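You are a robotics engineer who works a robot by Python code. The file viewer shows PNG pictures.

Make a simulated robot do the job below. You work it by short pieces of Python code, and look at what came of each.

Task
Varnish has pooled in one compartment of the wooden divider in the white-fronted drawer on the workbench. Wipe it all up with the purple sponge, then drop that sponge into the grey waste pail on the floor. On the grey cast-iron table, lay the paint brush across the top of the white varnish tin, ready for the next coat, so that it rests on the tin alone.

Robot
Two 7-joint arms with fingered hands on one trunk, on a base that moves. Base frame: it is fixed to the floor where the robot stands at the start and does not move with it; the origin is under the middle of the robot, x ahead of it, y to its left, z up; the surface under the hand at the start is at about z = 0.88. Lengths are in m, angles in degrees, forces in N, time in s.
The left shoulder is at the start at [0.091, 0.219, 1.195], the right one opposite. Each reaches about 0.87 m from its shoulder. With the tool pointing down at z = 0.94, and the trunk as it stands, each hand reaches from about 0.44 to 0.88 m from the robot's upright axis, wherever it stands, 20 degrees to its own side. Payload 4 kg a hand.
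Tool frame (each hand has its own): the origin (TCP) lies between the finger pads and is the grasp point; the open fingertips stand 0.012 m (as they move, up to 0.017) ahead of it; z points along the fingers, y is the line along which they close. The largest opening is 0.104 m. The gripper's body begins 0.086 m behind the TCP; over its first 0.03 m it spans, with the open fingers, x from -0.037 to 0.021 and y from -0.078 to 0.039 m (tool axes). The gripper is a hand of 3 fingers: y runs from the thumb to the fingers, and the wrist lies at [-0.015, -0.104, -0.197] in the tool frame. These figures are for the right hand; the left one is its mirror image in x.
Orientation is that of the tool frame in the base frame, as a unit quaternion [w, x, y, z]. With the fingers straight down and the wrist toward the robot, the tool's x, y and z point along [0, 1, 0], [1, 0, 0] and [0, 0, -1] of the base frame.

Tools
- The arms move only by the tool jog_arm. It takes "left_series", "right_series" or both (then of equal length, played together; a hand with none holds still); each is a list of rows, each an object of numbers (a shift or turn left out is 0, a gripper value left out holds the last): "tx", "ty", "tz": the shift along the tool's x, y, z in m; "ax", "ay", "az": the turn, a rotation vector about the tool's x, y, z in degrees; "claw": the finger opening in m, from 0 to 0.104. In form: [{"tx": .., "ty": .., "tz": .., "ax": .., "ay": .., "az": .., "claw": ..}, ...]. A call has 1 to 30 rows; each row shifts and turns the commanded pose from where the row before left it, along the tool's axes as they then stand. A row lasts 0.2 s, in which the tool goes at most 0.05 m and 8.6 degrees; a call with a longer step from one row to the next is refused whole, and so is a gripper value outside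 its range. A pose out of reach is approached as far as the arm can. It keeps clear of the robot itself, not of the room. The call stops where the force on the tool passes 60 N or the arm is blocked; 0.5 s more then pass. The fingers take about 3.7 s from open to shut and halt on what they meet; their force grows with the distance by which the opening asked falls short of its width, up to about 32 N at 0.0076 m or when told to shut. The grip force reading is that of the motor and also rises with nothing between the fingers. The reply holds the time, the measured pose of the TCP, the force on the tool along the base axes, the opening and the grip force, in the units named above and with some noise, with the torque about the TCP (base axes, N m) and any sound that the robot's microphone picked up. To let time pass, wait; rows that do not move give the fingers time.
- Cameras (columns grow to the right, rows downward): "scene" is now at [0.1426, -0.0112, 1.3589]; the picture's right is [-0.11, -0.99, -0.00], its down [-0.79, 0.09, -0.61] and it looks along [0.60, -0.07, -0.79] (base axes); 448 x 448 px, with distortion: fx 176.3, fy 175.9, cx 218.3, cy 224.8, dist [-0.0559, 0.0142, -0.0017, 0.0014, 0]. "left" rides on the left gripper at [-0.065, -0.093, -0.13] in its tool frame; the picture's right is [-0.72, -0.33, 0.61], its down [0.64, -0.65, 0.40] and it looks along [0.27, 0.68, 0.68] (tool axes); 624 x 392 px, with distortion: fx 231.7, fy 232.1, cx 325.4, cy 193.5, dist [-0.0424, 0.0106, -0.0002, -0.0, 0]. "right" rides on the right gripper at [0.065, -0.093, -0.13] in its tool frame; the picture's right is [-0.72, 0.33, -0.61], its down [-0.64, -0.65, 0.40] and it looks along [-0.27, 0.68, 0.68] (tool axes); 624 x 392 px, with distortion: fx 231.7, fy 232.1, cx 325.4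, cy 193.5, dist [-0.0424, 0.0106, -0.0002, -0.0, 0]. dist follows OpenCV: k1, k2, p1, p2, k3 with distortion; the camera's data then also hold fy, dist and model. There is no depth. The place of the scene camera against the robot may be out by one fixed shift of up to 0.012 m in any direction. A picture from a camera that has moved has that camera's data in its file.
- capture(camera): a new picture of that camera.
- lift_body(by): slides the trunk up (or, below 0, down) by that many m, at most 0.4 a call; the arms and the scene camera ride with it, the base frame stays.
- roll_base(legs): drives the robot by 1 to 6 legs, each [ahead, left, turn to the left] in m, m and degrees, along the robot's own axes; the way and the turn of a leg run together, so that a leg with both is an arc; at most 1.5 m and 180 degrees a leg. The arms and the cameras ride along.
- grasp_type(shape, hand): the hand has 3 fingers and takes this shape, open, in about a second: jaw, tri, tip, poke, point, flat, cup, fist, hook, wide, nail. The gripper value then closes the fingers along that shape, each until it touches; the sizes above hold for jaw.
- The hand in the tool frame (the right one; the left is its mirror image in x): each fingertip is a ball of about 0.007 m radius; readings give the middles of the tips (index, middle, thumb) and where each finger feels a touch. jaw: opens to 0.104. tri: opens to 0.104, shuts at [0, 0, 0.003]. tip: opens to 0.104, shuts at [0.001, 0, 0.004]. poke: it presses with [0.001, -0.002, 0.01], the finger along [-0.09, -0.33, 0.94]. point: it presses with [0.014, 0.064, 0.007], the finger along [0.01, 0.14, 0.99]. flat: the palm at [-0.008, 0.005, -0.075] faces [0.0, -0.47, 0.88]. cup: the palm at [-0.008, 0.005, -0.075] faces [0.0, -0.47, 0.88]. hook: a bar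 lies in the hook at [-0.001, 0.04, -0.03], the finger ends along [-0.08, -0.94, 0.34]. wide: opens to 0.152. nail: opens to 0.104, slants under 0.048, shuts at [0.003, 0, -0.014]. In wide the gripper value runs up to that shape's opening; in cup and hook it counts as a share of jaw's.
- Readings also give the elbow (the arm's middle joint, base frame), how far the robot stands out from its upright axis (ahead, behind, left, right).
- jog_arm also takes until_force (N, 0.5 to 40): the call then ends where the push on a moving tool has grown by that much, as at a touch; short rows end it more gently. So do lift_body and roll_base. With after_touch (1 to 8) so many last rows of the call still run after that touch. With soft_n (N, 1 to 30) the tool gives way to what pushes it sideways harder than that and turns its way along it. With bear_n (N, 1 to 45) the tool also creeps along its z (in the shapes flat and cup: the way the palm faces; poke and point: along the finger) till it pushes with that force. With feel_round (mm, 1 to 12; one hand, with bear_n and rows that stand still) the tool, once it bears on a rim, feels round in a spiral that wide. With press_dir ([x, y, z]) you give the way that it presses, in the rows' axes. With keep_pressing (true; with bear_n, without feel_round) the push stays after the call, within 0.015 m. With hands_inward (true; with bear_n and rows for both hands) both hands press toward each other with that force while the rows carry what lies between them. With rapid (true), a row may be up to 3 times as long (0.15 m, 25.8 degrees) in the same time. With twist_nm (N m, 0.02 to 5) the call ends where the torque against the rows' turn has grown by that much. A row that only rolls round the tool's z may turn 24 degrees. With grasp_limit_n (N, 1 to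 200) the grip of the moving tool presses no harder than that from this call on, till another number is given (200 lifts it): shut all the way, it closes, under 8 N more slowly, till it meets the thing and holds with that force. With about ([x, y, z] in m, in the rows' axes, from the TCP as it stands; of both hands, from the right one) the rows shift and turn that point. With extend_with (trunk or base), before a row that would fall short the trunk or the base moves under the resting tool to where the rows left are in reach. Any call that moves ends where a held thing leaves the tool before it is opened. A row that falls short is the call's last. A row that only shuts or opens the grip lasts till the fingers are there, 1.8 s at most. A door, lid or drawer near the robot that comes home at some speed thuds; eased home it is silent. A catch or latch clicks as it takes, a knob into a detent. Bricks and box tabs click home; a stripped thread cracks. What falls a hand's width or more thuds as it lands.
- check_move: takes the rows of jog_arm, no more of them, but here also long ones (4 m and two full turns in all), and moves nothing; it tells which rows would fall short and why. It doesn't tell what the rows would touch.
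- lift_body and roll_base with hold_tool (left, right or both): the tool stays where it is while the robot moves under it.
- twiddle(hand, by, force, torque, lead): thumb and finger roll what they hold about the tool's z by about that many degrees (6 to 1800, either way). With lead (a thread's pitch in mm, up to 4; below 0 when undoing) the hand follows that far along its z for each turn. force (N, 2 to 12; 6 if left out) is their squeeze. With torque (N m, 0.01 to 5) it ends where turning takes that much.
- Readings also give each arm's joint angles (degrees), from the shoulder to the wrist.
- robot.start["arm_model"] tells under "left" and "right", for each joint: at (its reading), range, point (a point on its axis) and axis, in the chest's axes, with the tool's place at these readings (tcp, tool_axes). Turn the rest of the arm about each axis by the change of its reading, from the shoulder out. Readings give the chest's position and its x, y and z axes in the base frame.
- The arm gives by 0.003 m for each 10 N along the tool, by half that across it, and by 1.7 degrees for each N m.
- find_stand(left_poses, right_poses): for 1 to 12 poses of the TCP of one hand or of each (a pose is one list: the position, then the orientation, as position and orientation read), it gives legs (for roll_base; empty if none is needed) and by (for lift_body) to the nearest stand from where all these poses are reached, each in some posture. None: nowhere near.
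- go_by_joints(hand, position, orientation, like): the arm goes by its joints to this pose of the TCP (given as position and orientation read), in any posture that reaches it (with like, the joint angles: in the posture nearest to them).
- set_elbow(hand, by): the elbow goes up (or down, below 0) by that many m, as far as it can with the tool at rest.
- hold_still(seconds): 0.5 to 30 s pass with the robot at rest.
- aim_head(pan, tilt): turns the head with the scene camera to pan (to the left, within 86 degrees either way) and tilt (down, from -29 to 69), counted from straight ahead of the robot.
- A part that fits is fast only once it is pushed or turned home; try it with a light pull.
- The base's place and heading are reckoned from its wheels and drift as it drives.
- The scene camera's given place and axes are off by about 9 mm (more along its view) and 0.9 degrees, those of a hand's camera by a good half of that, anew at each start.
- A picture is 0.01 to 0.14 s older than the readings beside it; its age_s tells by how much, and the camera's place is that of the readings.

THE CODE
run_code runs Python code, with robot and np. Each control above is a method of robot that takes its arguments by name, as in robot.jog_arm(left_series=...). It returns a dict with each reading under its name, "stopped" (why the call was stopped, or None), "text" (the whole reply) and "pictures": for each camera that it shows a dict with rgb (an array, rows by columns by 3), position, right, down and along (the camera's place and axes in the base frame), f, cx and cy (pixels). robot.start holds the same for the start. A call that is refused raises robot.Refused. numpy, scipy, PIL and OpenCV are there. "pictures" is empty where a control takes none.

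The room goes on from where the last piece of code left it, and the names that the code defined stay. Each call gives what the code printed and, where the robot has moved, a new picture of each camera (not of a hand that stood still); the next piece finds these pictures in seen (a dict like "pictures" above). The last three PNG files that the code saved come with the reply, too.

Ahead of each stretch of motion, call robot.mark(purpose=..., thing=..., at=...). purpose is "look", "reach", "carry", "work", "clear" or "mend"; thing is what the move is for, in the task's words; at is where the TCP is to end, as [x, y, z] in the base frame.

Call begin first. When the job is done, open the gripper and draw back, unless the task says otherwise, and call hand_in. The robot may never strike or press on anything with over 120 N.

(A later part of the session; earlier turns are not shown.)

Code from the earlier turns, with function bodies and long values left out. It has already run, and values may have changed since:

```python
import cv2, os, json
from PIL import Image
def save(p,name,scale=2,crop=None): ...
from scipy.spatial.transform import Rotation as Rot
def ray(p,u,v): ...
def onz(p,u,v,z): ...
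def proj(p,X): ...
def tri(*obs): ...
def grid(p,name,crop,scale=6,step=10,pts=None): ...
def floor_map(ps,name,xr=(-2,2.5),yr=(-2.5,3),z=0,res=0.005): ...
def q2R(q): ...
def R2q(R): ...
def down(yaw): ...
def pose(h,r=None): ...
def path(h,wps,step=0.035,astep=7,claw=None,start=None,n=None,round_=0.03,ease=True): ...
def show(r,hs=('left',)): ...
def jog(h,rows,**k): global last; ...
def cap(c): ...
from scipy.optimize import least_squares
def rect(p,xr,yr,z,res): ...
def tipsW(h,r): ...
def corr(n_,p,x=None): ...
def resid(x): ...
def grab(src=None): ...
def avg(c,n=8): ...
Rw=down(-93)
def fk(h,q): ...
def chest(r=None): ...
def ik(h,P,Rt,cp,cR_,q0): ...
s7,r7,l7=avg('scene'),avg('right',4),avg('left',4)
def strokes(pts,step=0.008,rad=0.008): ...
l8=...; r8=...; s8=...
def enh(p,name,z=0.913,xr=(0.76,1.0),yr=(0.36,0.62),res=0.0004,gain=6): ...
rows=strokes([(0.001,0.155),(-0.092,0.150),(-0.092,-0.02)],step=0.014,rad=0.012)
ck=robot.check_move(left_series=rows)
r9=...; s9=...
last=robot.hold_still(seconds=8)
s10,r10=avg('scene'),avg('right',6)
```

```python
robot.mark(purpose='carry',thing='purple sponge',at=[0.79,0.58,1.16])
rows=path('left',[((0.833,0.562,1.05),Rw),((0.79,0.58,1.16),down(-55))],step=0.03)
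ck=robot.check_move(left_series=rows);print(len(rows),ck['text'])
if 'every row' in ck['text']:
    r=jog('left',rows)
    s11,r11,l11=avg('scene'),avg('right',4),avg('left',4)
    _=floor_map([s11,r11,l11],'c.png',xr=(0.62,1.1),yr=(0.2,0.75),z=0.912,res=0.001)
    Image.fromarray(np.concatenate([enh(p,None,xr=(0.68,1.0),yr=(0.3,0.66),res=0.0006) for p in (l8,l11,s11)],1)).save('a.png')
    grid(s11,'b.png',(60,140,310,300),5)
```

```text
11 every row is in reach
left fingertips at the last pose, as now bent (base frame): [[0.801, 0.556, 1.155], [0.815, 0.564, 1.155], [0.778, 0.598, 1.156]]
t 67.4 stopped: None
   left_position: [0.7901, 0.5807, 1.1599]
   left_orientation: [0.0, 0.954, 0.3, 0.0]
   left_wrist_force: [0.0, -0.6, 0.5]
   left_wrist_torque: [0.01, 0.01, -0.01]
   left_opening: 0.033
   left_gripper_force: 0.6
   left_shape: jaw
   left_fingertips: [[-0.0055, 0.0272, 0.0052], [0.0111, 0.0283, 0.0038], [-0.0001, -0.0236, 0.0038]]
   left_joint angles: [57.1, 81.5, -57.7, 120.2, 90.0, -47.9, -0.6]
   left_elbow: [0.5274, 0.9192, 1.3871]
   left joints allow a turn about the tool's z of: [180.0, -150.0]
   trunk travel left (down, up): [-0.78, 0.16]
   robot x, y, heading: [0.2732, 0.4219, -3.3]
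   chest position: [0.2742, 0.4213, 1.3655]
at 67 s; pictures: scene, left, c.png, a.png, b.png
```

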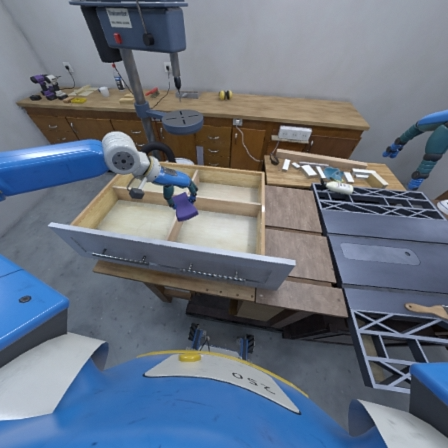

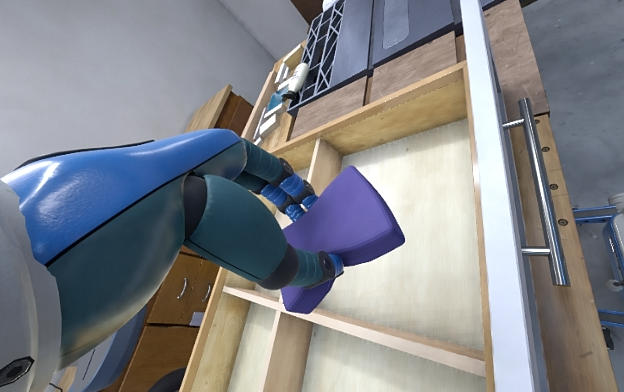

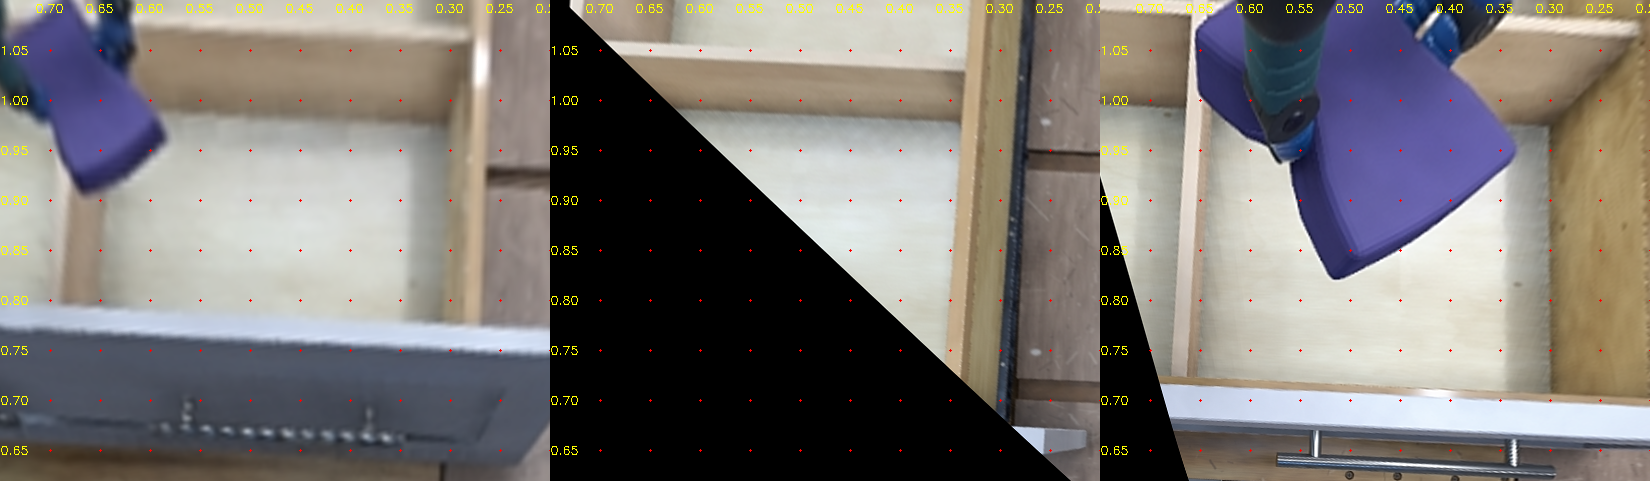

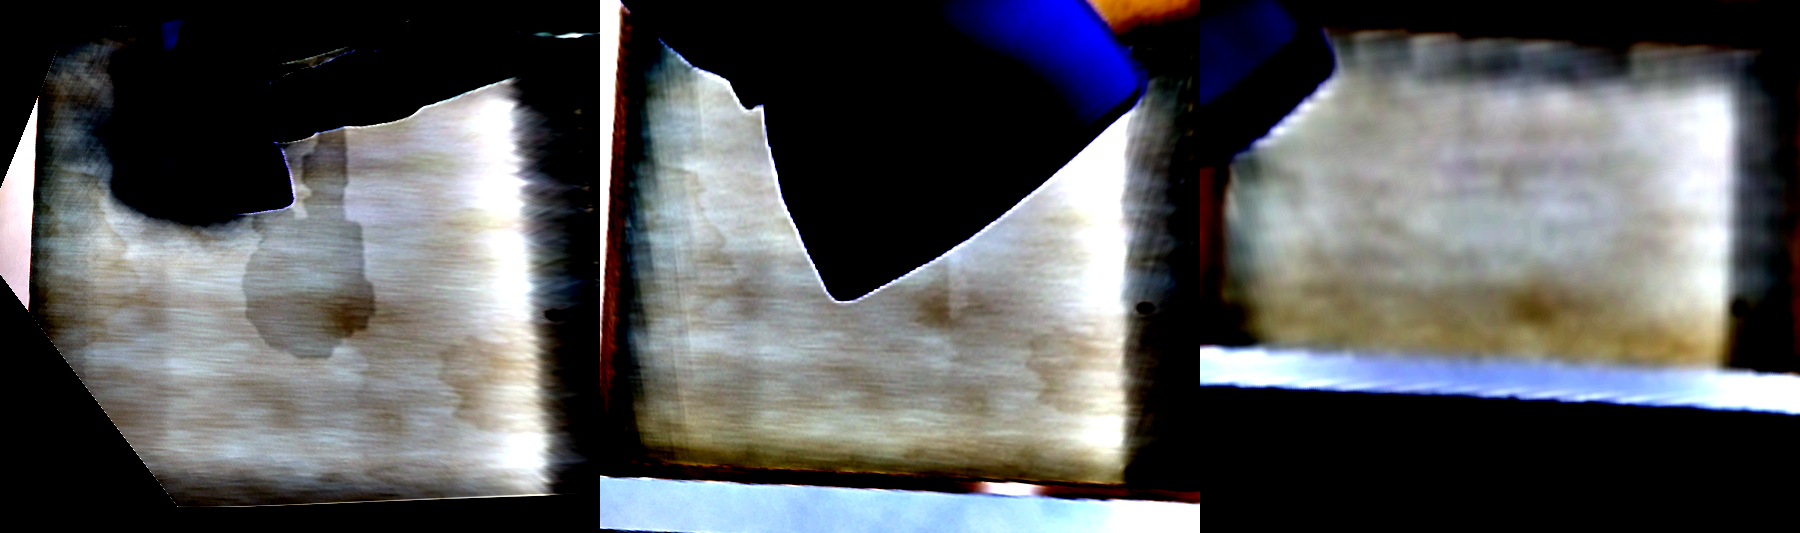

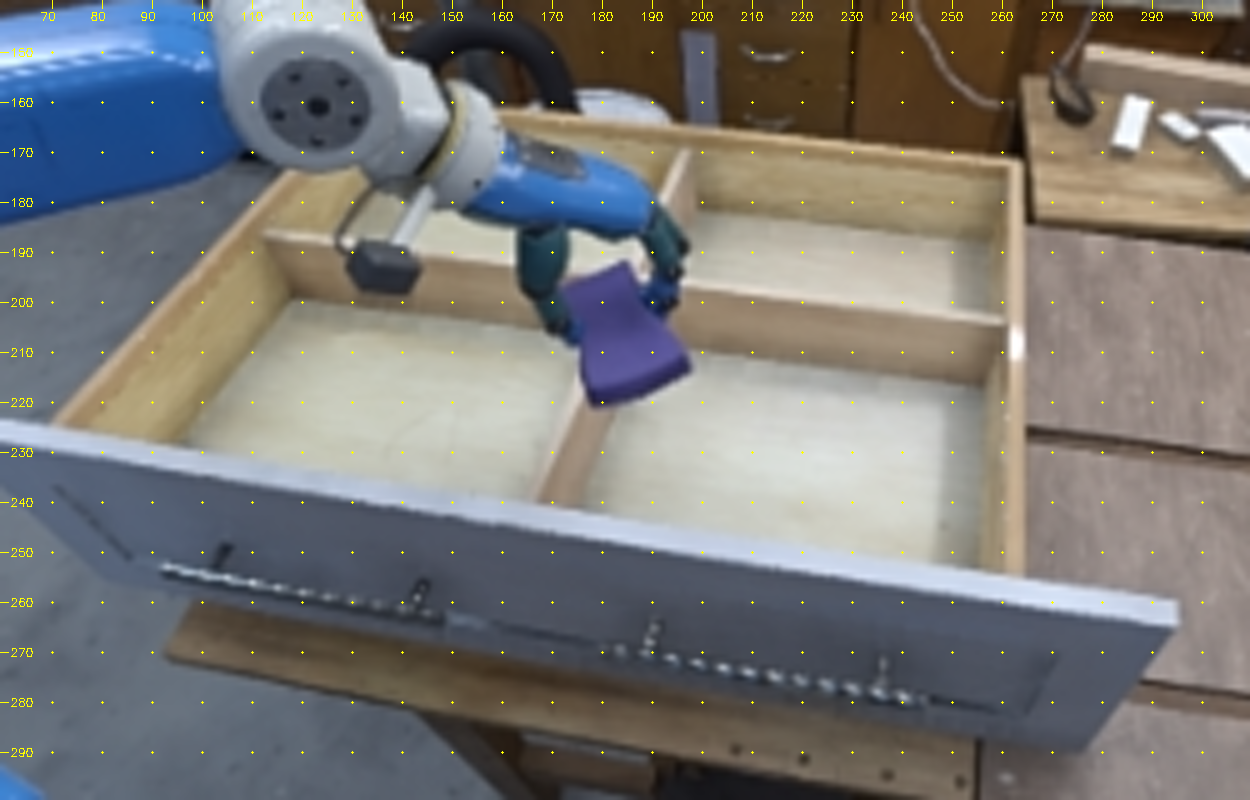

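```python
robot.mark(purpose='carry',thing='purple sponge to the grey waste pail',at=[-0.24,0.83,1.16])
last=robot.roll_base(legs=[[-0.12,0,0],[-0.05,0,115]]);show(last)
```

```text
t 73.6 stopped: None
   left_position: [-0.1951, 0.8341, 1.16]
   left_orientation: [0.0, 0.308, 0.951, 0.001]
   left_wrist_force: [-0.1, 0.7, -0.4]
   left_wrist_torque: [0.0, -0.01, 0.01]
   left_opening: 0.033
   left_gripper_force: 0.7
   left_shape: jaw
   left_fingertips: [[-0.0055, 0.0272, 0.0052], [0.0111, 0.0283, 0.0038], [-0.0001, -0.0236, 0.0038]]
   left_joint angles: [57.1, 81.5, -57.7, 120.2, 90.1, -47.9, -0.6]
   left_elbow: [-0.4269, 0.4764, 1.3876]
   trunk travel left (down, up): [-0.781, 0.159]
   robot x, y, heading: [0.1234, 0.3943, 106.1]
   chest position: [0.1232, 0.3985, 1.3657]
at 74 s; pictures: scene, right, left
```

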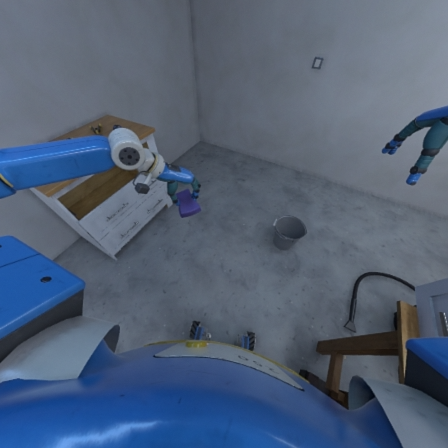

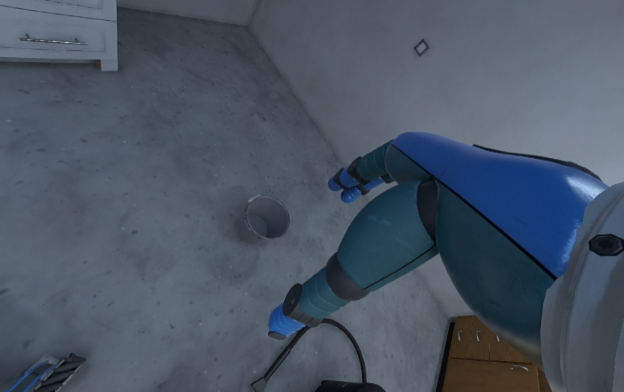

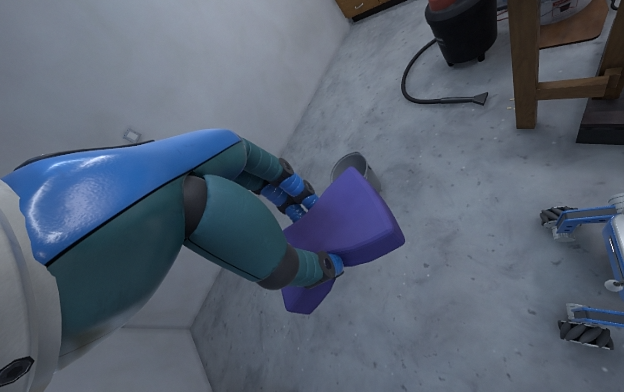

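```python
s12,r12,l12=avg('scene'),avg('right',4),avg('left',4)
grid(s12,'a.png',(260,200,320,260),12)
grid(r12,'b.png',(230,185,305,250),12)
grid(l12,'c.png',(320,140,395,205),12)
```

```text
at 74 s; pictures: a.png, b.png, c.png
```

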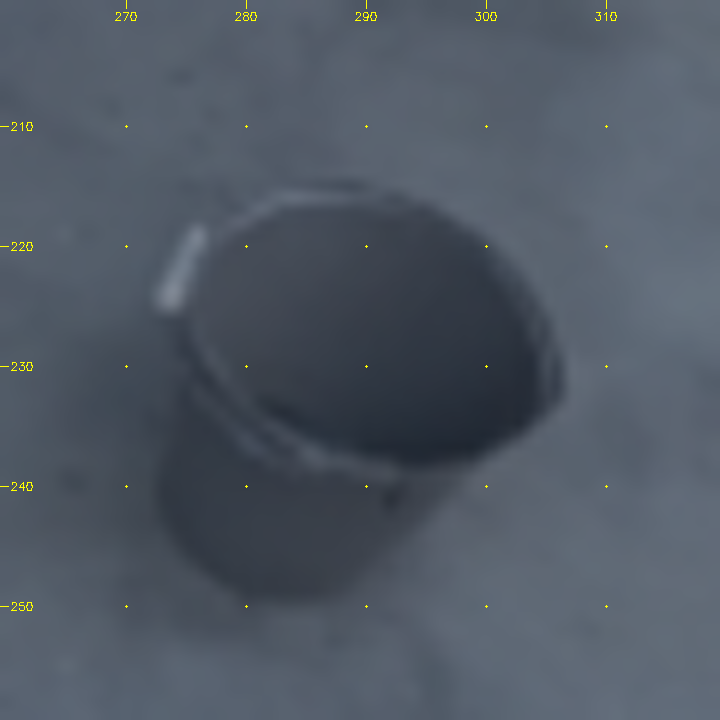

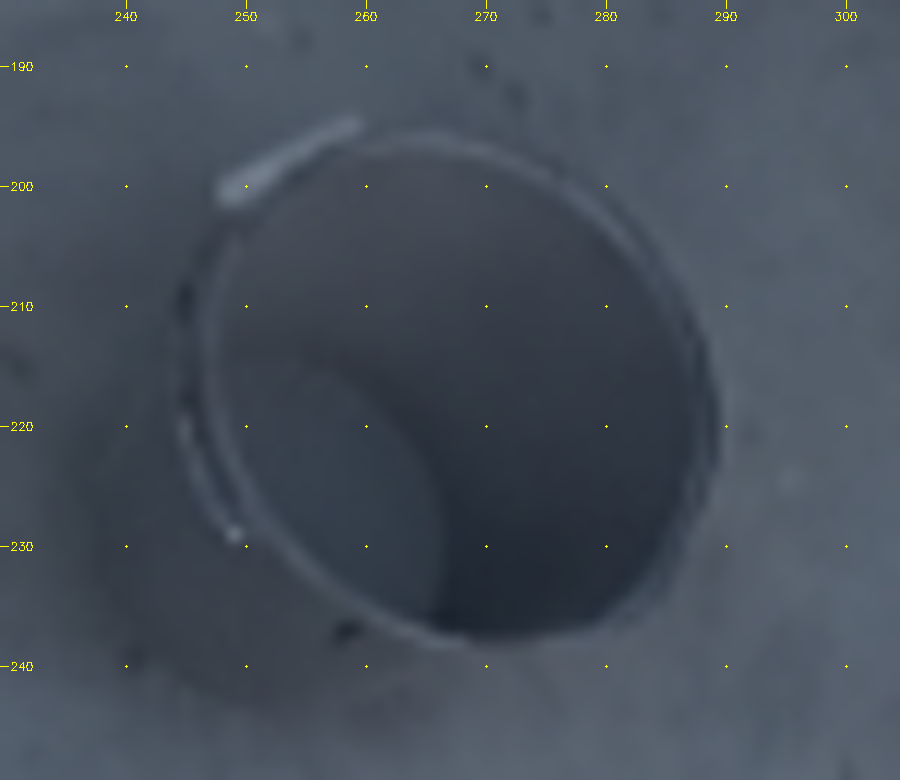

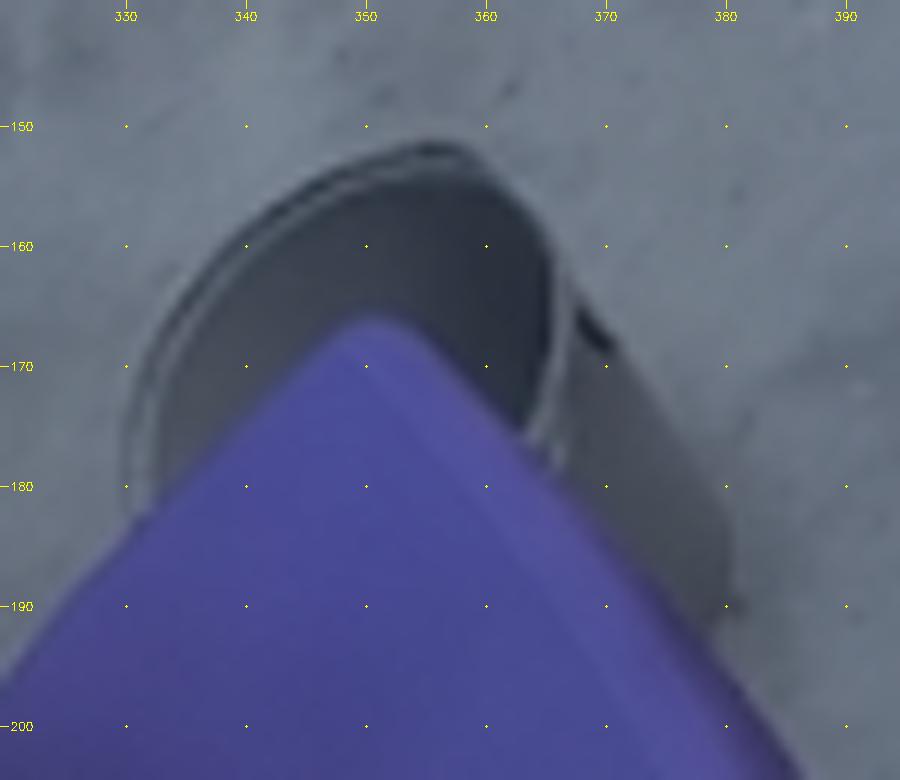

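```python
def fit_circle(ob,x0):
    def f(x): return [np.linalg.norm(onz(p,u,v,x[2])[:2]-x[:2])-x[3] for p,uv in ob for u,v in uv]
    s=least_squares(f,x0);return s.x,np.abs(s.fun).max()
ob=[(s12,[(286,216),(278,219),(275,226),(279,233.5),(286,237.5),(295,238.7),(304.8,230),(302,222),(295,217)]),
(r12,[(265,196),(275,199),(283,206),(287.5,221),(282,235),(270,238.3),(258,234),(249,224),(247,213),(251,202)]),
(l12,[(355,153.5),(345,156),(336,165),(332,178),(366,164),(364.5,174),(362,155.5)])]
pail,e=fit_circle(ob,[0,1.6,0.25,0.12]);print(pail,e)
print('base of pail',onz(s12,283,249.5,0),'hose',onz(s12,350,325,0),onz(s12,357,280,0.02),'dresser',onz(s12,117,261,0),onz(s12,170,207,0))
for rel,cz in [((0.56,0.1,0.32),0.70),((0.56,0.1,0.32),0.80),((0.54,0.15,0.32),0.9),((0.52,0.15,0.32),0.965)]:
    for yw in (-20,-50):
        q,e,el=ik('left',np.array(rel),down(yw),np.array([0.004,0,cz]),Rot.identity(),np.array(last['left_joint angles']));print(rel,cz,yw,q.round(0),round(e,1),el)
```

```text
[0.2515 1.6608 0.2792 0.131 ] 0.01904693533168489
base of pail [0.2867 1.6007 0.    ] hose [0.9477 1.1533 0.    ] [0.9791 1.5684 0.02  ] dresser [-1.1313  0.7576  0.    ] [-1.0789  1.5788  0.    ]
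(0.56, 0.1, 0.32) 0.7 -20 [ 42.  47. -59. 106.  33. -60.  49.] 0.0 [0.2912 0.4167 0.5517]
(0.56, 0.1, 0.32) 0.7 -50 [ 50.  53. -67.  99.  63. -41.   8.] 0.0 [0.3062 0.4302 0.5957]
(0.56, 0.1, 0.32) 0.8 -20 [ 33.  39. -59.  93.  23. -50.  45.] 0.0 [0.2641 0.3869 0.5942]
(0.56, 0.1, 0.32) 0.8 -50 [ 44.  44. -70.  86.  60. -32.   2.] 0.0 [0.2983 0.4015 0.6434]
(0.54, 0.15, 0.32) 0.9 -20 [ 22.  34. -52.  79.  20. -36.  34.] 0.0 [0.2125 0.3744 0.6508]
(0.54, 0.15, 0.32) 0.9 -50 [ 37.  41. -74.  70.  75. -20. -20.] 0.0 [0.2762 0.3917 0.7092]
(0.52, 0.15, 0.32) 0.965 -20 [ 17.  25. -47.  66.  16. -27.  26.] 0.0 [0.19   0.3356 0.6866]
(0.52, 0.15, 0.32) 0.965 -50 [ 31.  32. -69.  57.  87. -17. -42.] 0.0 [0.2559 0.356  0.7324]
at 74 s; pictures: none, as the robot has not moved
```

```python
def leg_to(x,y,hd,frm=None):
    x0,y0,h0=frm or last['robot x, y, heading'];dh=(hd-h0+180)%360-180;a=np.radians(dh)/2
    v=Rot.from_euler('z',-(h0+dh/2),degrees=True).apply([x-x0,y-y0,0])*(a/np.sin(a) if abs(a)>1e-4 else 1)
    return [float(v[0]),float(v[1]),float(dh)]
robot.mark(purpose='carry',thing='purple sponge to the grey waste pail',at=[0.27,1.68,0.33])
lg=leg_to(-0.19,1.276,29);print(lg)
last=robot.roll_base(legs=[lg]);show(last,('left','right'))
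```

```text
[0.7505591897061444, 0.6762274701301971, -77.1]
t 78.7 stopped: None
   left_position: [0.1866, 1.7111, 1.1586]
   left_orientation: [0.001, 0.837, 0.547, 0.001]
   left_wrist_force: [0.0, 0.6, -0.8]
   left_wrist_torque: [-0.02, -0.04, 0.0]
   left_opening: 0.033
   left_gripper_force: 0.5
   left_shape: jaw
   left_fingertips: [[-0.0055, 0.0272, 0.0052], [0.0111, 0.0283, 0.0038], [-0.0001, -0.0236, 0.0038]]
   left_joint angles: [57.1, 81.5, -57.7, 120.3, 90.1, -47.9, -0.5]
   left_elbow: [-0.211, 1.8626, 1.3851]
   right_position: [0.4543, 1.2702, 1.3445]
   right_orientation: [-0.001, 0.514, 0.858, -0.001]
   right_wrist_force: [0.0, -0.4, -1.1]
   right_wrist_torque: [0.01, 0.02, -0.01]
   right_opening: 0.1037
   right_gripper_force: 0.0
   right_shape: jaw
   right_fingertips: [[0.0055, 0.0578, 0.0031], [-0.0104, 0.0582, 0.0031], [-0.0006, -0.0585, 0.0021]]
   right_joint angles: [47.6, 82.0, -14.0, 113.1, -102.1, 90.0, -141.8]
   right_elbow: [0.2552, 0.9481, 1.388]
   trunk travel left (down, up): [-0.781, 0.159]
   robot x, y, heading: [-0.1748, 1.3038, 28.3]
   chest position: [-0.1722, 1.3079, 1.3659]
   cut short: leg 1
at 79 s; pictures: scene, right, left
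```

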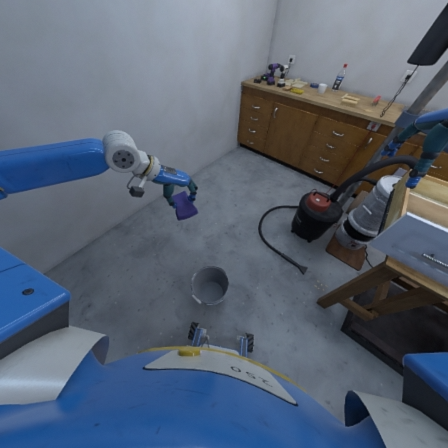

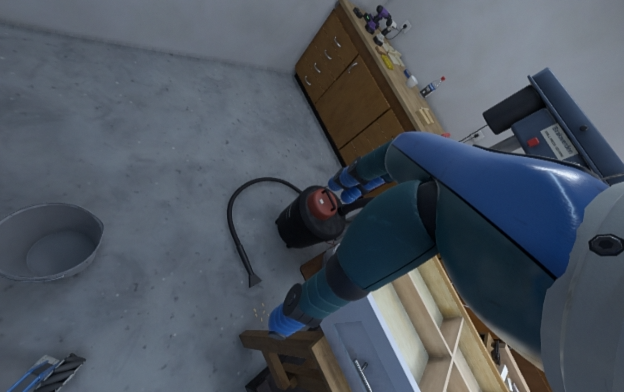

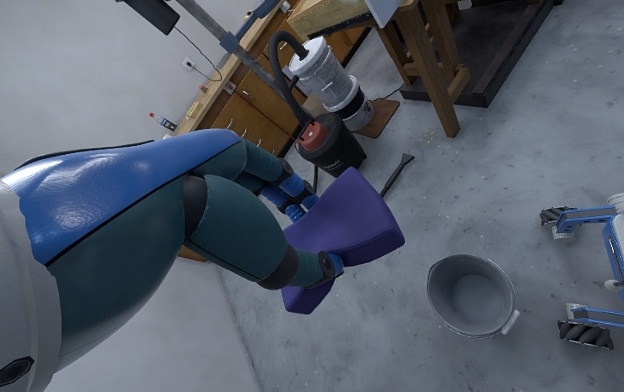

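```python
s13,r13,l13=avg('scene'),avg('right',4),avg('left',4)
ob=[(s13,[(210,267),(192.5,286),(210,304),(227.5,285)]),
(r13,[(55,204),(102,231),(80,268),(30,279),(10,215)]),
(l13,[(465,255.5),(428.5,290),(472,336),(514,298)])]
pail,e=fit_circle(ob,pail);print(pail,e)
th=np.linspace(0,2*np.pi,24);ring=np.c_[pail[0]+pail[3]*np.cos(th),pail[1]+pail[3]*np.sin(th),np.full(24,pail[2])]
grid(s13,'a.png',(180,255,240,315),10,pts=ring)
grid(r13,'b.png',(0,190,120,295),6,pts=ring)
grid(l13,'c.png',(415,240,535,350),6,pts=ring)
print('drawer corner',onz(s13,367,243,1.08),'bench leg',onz(s13,322,308,0))
```

```text
[0.254  1.6951 0.2314 0.1394] 0.00893962242472443
drawer corner [0.4824 1.1769 1.08  ] bench leg [0.7299 0.8848 0.    ]
at 79 s; pictures: a.png, b.png, c.png
```

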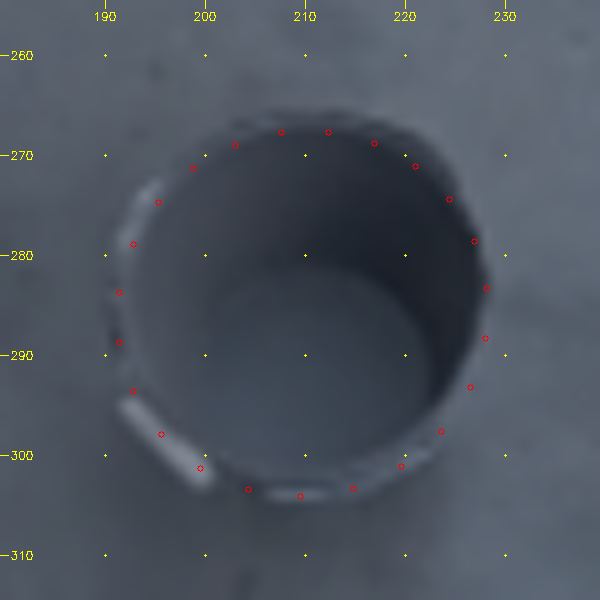

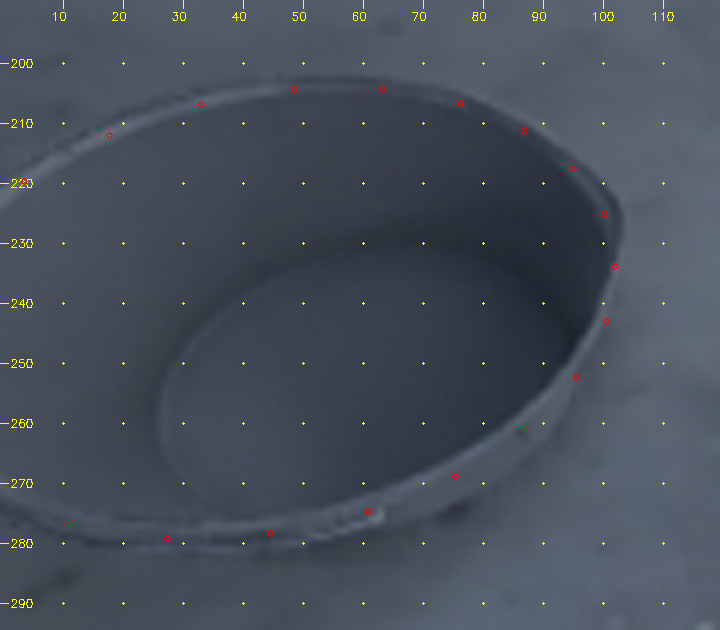

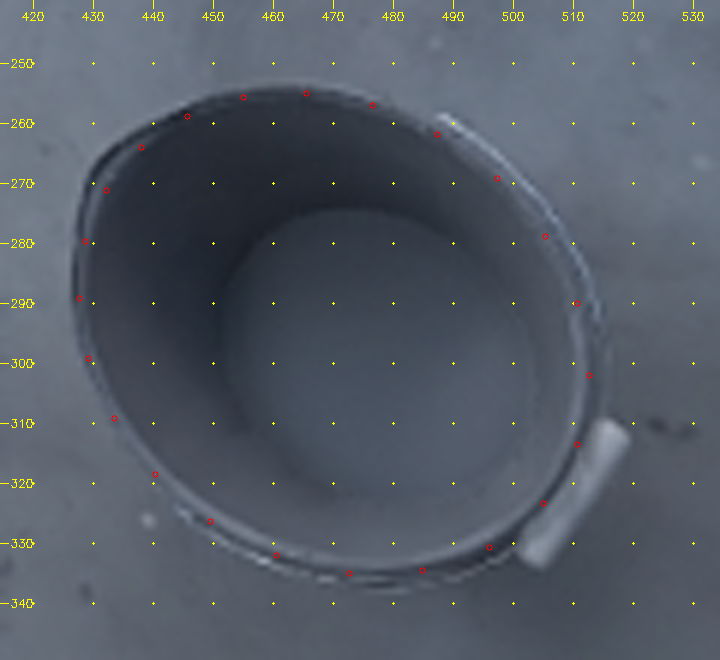

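```python
print('drawer bottom corner',onz(s13,367,243,0.88))
robot.mark(purpose='carry',thing='purple sponge to the grey waste pail',at=[0.25,1.694,0.30])
last=robot.lift_body(by=-0.4);print(last['stopped'],last['left_position'],last['right_position'],last['right_wrist_force'])
rows=path('left',[((0.25,1.694,0.30),down(8))],step=0.04)
ck=robot.check_move(left_series=rows);print(len(rows),ck['text'])
if 'every row' in ck['text'] and not last['stopped']: r=jog('left',rows)
```

```text
drawer bottom corner [0.7014 1.0918 0.88  ]
None [0.1865, 1.7072, 0.7595] [0.4535, 1.2686, 0.9442] [0.3, 0.2, -0.3]
14 every row is in reach
left fingertips at the last pose, as now bent (base frame): [[0.277, 1.693, 0.295], [0.276, 1.71, 0.296], [0.226, 1.692, 0.296]]
t 88.2 stopped: None
   left_position: [0.2503, 1.6944, 0.2999]
   left_orientation: [-0.001, 0.657, 0.754, 0.001]
   left_wrist_force: [-0.4, 0.3, 0.0]
   left_wrist_torque: [0.0, 0.01, -0.02]
   left_opening: 0.033
   left_gripper_force: 0.3
   left_shape: jaw
   left_fingertips: [[-0.0055, 0.0272, 0.0052], [0.0111, 0.0283, 0.0038], [-0.0001, -0.0236, 0.0038]]
   left_joint angles: [29.8, 22.3, -61.9, 47.8, 22.2, -17.4, 35.1]
   left_elbow: [-0.0947, 1.6892, 0.7073]
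   left joints allow a turn about the tool's z of: [10.0, -70.0]
   trunk travel left (down, up): [-0.381, 0.559]
   robot x, y, heading: [-0.175, 1.3033, 28.4]
   chest position: [-0.1718, 1.3023, 0.967]
at 88 s; pictures: scene, right, left
```

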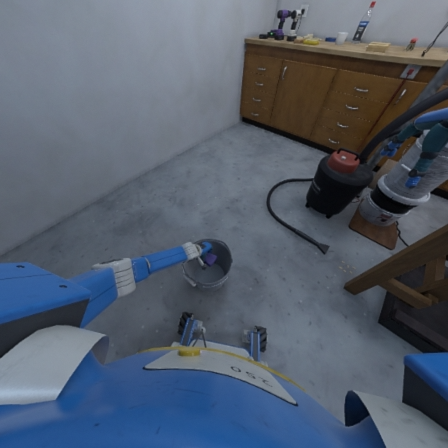

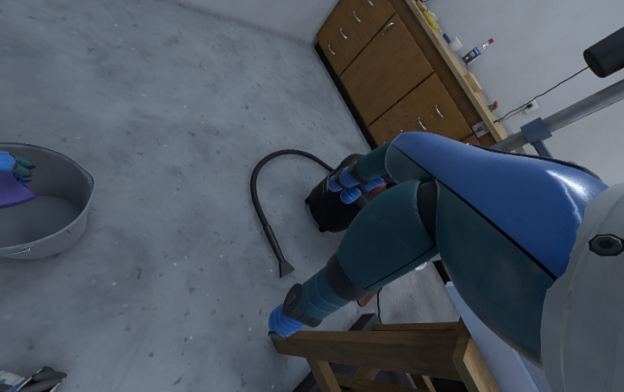

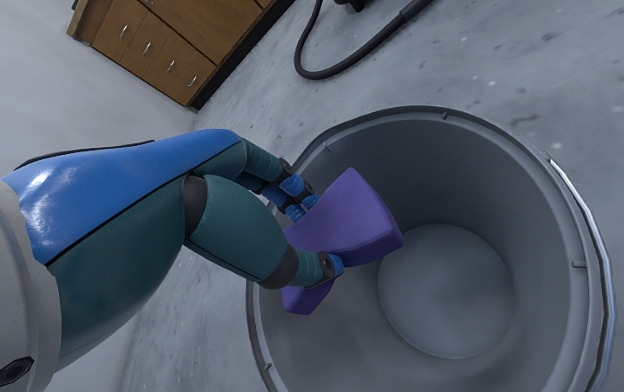

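```python
l14=avg('left',2);c=onz(l14,445,290,0.005);print('bottom centre',c)
if np.linalg.norm(c[:2]-np.array(last['left_position'][:2]))<0.04:
    robot.mark(purpose='clear',thing='purple sponge',at=[0.25,1.694,0.30])
    r=jog('left',[{'claw':0.10},{}])
```

```text
bottom centre [0.2377 1.6803 0.005 ]
t 89.4 stopped: None
   left_position: [0.2505, 1.6943, 0.2999]
   left_orientation: [-0.001, 0.657, 0.754, 0.001]
   left_wrist_force: [-0.6, 0.0, 0.3]
   left_mean force: [-0.16, 0.1, -0.09]
   left_wrist_torque: [0.04, 0.02, -0.03]
   left_opening: 0.0946
   left_gripper_force: 0.2
   left_shape: jaw
   left_fingertips: [[-0.0067, 0.0577, 0.0029], [0.0112, 0.057, 0.0043], [0.0006, -0.0578, 0.0024]]
   left_joint angles: [29.8, 22.3, -61.9, 47.7, 22.2, -17.4, 35.1]
   left_elbow: [-0.0947, 1.6892, 0.7073]
   left joints allow a turn about the tool's z of: [10.0, -70.0]
   trunk travel left (down, up): [-0.381, 0.559]
   robot x, y, heading: [-0.175, 1.3033, 28.4]
   chest position: [-0.1719, 1.3024, 0.967]
at 89 s; pictures: scene, left
```

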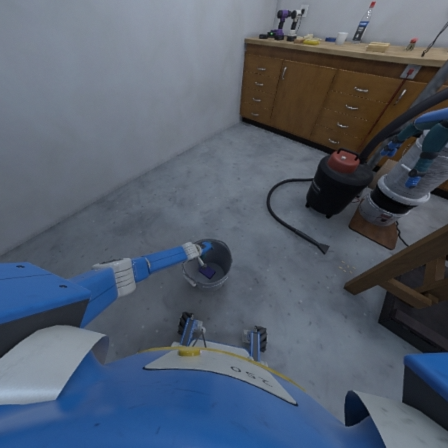

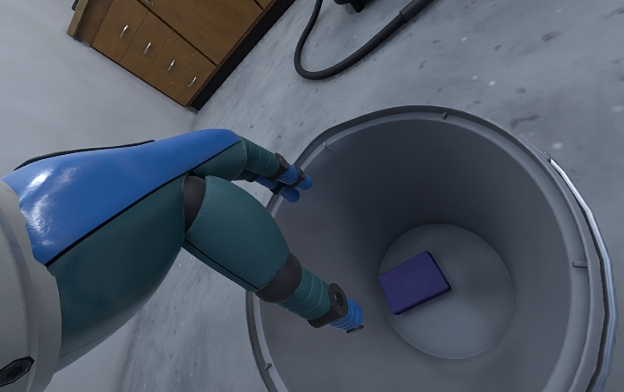

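```python
bx,by,hd=last['robot x, y, heading']
tp=np.array([bx,by,0])+Rot.from_euler('z',hd,degrees=True).apply([0.50,0.17,0.89])
robot.mark(purpose='clear',thing='grey waste pail',at=[float(tp[0]),float(tp[1]),1.14])
rows=path('left',[(tp,down(hd-45))],step=0.043)
ck=robot.check_move(left_series=rows);print(len(rows),ck['text'])
if 'every row' in ck['text']:
    r=jog('left',rows)
    last=robot.lift_body(by=0.25);print(last['stopped'],last['left_position'],last['right_position'])
    s15=avg('scene',2);grid(s15,'a.png',(150,200,300,330),6)
    if last['left_position'][2]>1.12 and not last['stopped']:
        robot.mark(purpose='reach',thing='paint brush',at=[0.643,-0.36,0.89])
        lg=leg_to(-0.02,-0.15,0);print(lg)
        last=robot.roll_base(legs=[lg]);show(last,('right',))
        last=robot.aim_head(pan=-20,tilt=52)
```

```text
16 every row is in reach
left fingertips at the last pose, as now bent (base frame): [[0.237, 1.671, 0.887], [0.242, 1.688, 0.886], [0.128, 1.71, 0.888]]
t 93.6 stopped: None
   left_position: [0.1842, 1.6915, 0.889]
   left_orientation: [0.0, 0.801, 0.598, 0.0]
   left_wrist_force: [-0.6, 0.2, -0.2]
   left_wrist_torque: [0.0, 0.02, -0.03]
   left_opening: 0.0946
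   left_gripper_force: 0.1
   left_shape: jaw
   left_fingertips: [[-0.0067, 0.0577, 0.0029], [0.0112, 0.057, 0.0043], [0.0006, -0.0578, 0.0024]]
   left_joint angles: [63.4, 80.9, -40.9, 121.2, 95.5, -66.8, 12.7]
   left_elbow: [-0.2009, 1.8567, 1.0101]
   left joints allow a turn about the tool's z of: [180.0, -190.0]
   trunk travel left (down, up): [-0.381, 0.559]
   robot x, y, heading: [-0.175, 1.3033, 28.4]
   chest position: [-0.174, 1.3028, 0.965]
None [0.1846, 1.6937, 1.1394] [0.4535, 1.2666, 1.1937]
[-0.20836775052148981, -1.4618367592379407, -28.400000000000006]
t 104.8 stopped: None
   right_position: [0.5348, -0.4898, 1.1947]
   right_orientation: [-0.001, 0.7, 0.714, -0.002]
   right_wrist_force: [-0.3, -0.1, 0.5]
   right_wrist_torque: [-0.02, -0.02, -0.02]
   right_opening: 0.1037
   right_gripper_force: 0.1
   right_shape: jaw
   right_fingertips: [[0.0055, 0.0578, 0.0031], [-0.0104, 0.0582, 0.0031], [-0.0006, -0.0585, 0.0021]]
   right_joint angles: [47.8, 81.9, -14.2, 113.0, -102.2, 90.1, -141.8]
   right_elbow: [0.2133, -0.6886, 1.236]
   trunk travel left (down, up): [-0.631, 0.309]
   robot x, y, heading: [-0.01, -0.175, 1.2]
   chest position: [-0.006, -0.1721, 1.2161]
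at 106 s; pictures: scene, right, left, a.png
```

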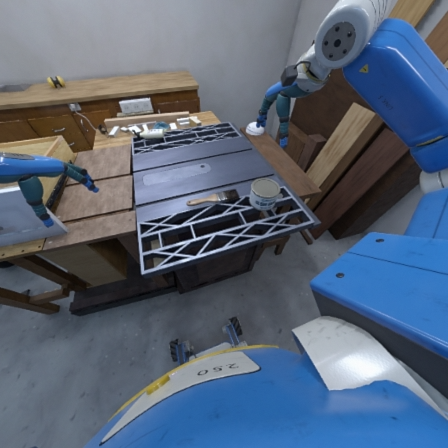

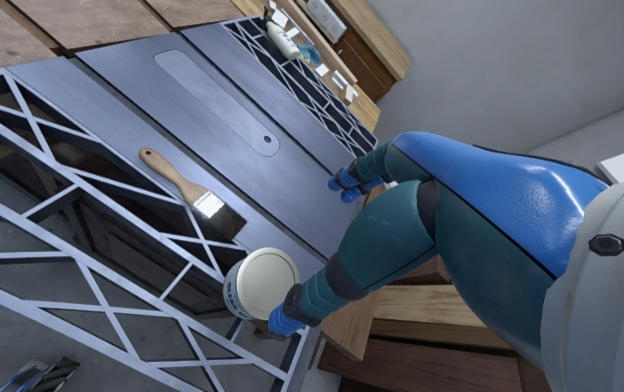

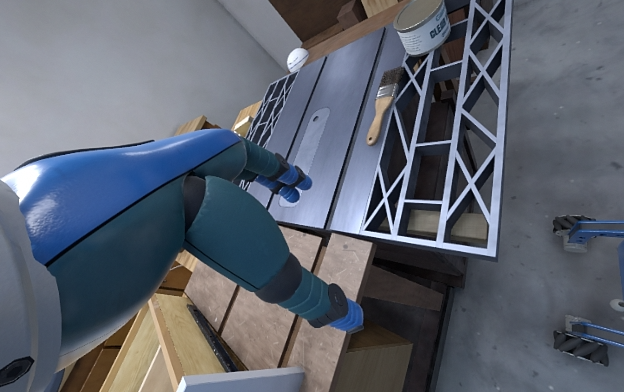

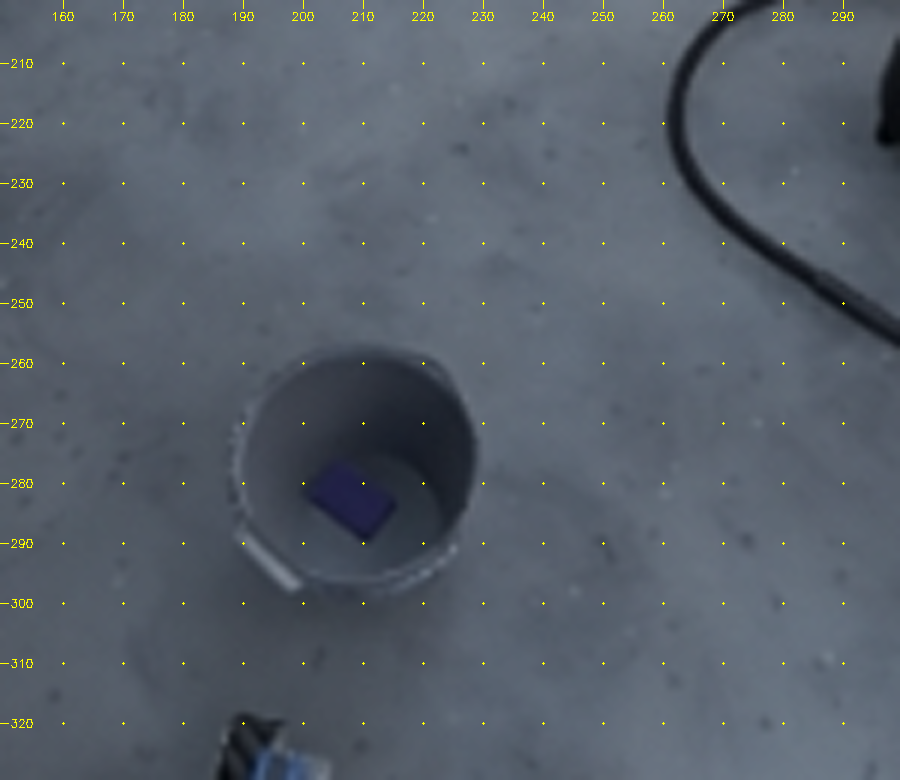

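```python
s16,r16,l16=avg('scene'),avg('right',4),avg('left',4)
grid(r16,'a.png',(125,135,315,335),6)
grid(l16,'b.png',(345,0,465,160),7)
_=floor_map([s16,r16,l16],'c.png',xr=(0.45,0.78),yr=(-0.7,-0.2),z=0.888,res=0.0008)
```

```text
at 106 s; pictures: a.png, b.png, c.png
```

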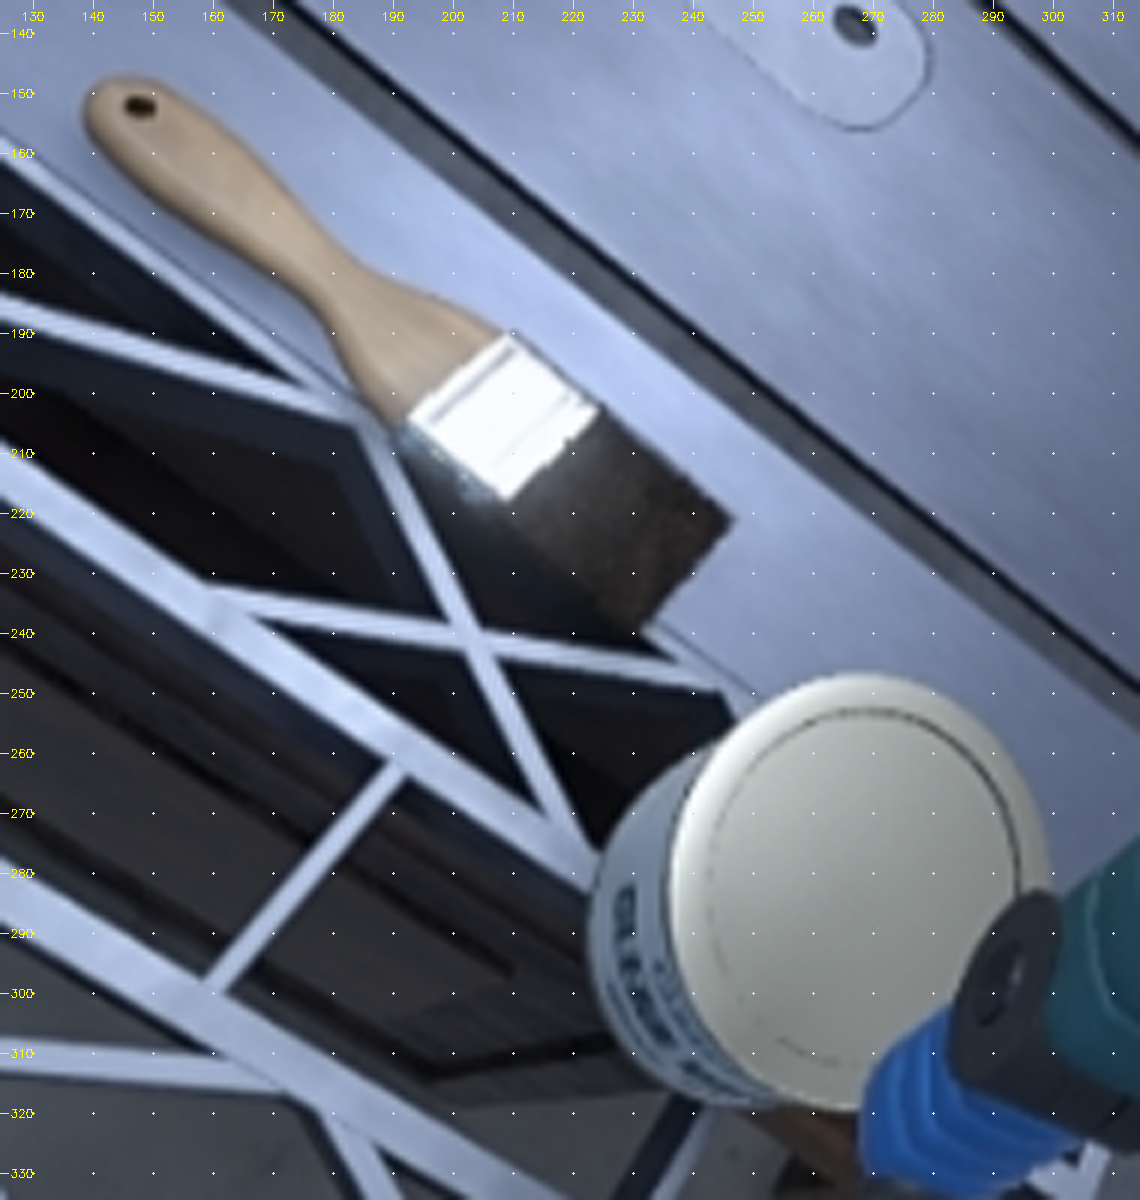

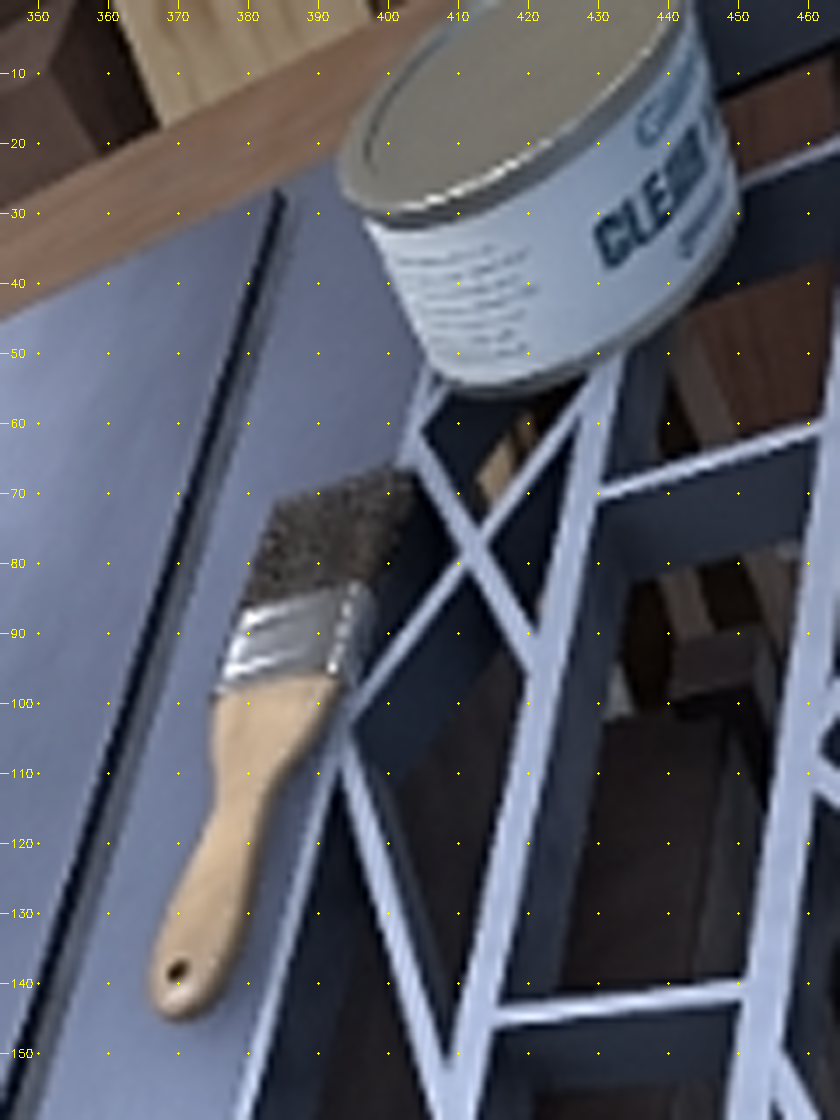

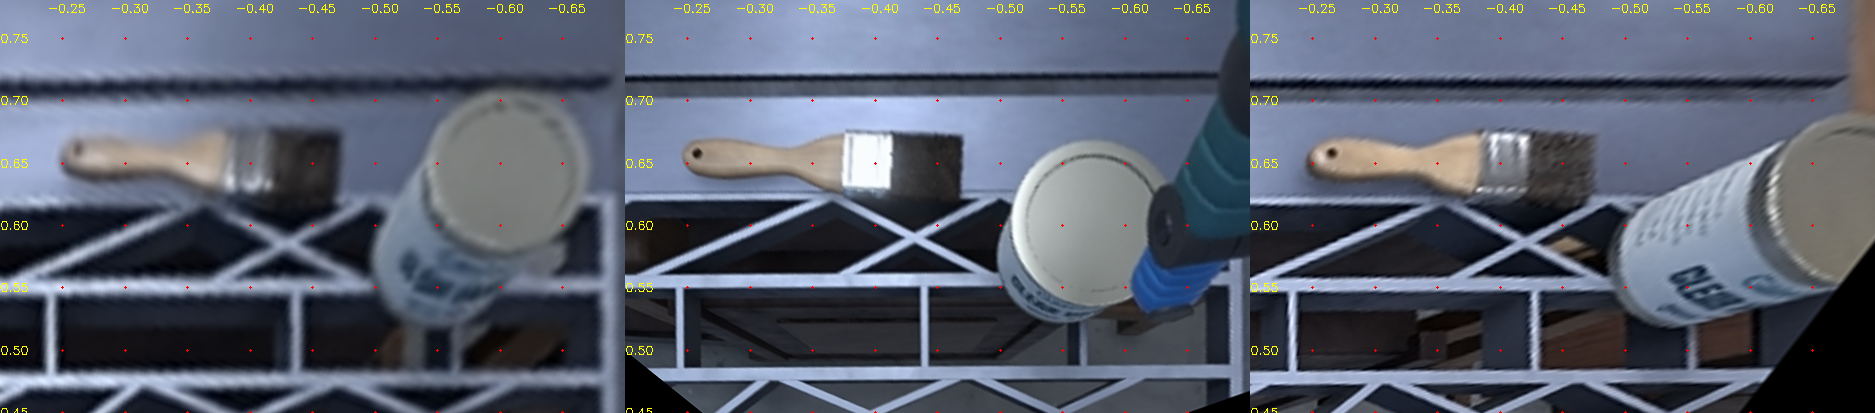

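```python
print('hole',tri((r16,147.8,152),(l16,370,138.3)))
print('ferrule far corner',tri((r16,209.5,190),(l16,375.5,98.5)),'near',tri((r16,192.5,204),(l16,392,96)))
print('table X',tri((r16,203,241),(l16,412,78)))
ob=[(r16,[(268,246.5),(250,252),(239,268),(236.3,285),(240,304),(252,316),(265,319.5),(286,253),(296,266),(299.5,280)]),
(l16,[(393,23),(397,12),(409,1),(402,30.5),(415,26.5),(428,18),(438,7)])]
tin,e=fit_circle(ob,[0.57,-0.555,0.95,0.055]);print('tin',tin,e)
robot.mark(purpose='reach',thing='paint brush',at=[0.648,-0.383,0.892])
rows=path('right',[((0.635,-0.395,1.01),down(-1.5)),((0.648,-0.383,0.935),down(-1.5))],claw=0.072)
ck=robot.check_move(right_series=rows+[{'tz':0.045}]);print(len(rows),ck['text'])
if 'every row' in ck['text']: r=jog('right',rows)
```

```text
hole (array([ 0.6535, -0.2599,  0.8949]), [0.001, 0.001])
ferrule far corner (array([ 0.6691, -0.3775,  0.896 ]), [0.0012, 0.0012]) near (array([ 0.6274, -0.3749,  0.8928]), [0.0023, 0.0023])
table X (array([ 0.5927, -0.4309,  0.8788]), [0.0006, 0.0006])
tin [ 0.577  -0.5527  0.9554  0.0572] 0.003739546671337232
11 every row is in reach
right fingertips at the last pose, as now bent (base frame): [[0.705, -0.377, 0.89], [0.706, -0.394, 0.889], [0.588, -0.38, 0.89]]
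t 109.3 stopped: None
   right_position: [0.6482, -0.3814, 0.9413]
   right_orientation: [0.0, 0.716, 0.698, 0.0]
   right_wrist_force: [0.0, -0.4, -0.6]
   right_wrist_torque: [0.0, -0.01, 0.0]
   right_opening: 0.0736
   right_gripper_force: 0.1
   right_shape: jaw
   right_fingertips: [[0.0063, 0.0435, 0.0042], [-0.011, 0.0424, 0.0042], [-0.0001, -0.044, 0.0024]]
   right_joint angles: [46.3, 52.5, -42.5, 97.6, -138.4, 72.7, -130.5]
   right_elbow: [0.2981, -0.6022, 1.1108]
   right joints allow a turn about the tool's z of: [130.0, -30.0]
   trunk travel left (down, up): [-0.631, 0.309]
   robot x, y, heading: [-0.01, -0.175, 1.2]
   chest position: [-0.0049, -0.1731, 1.2145]
at 109 s; pictures: scene, right
```

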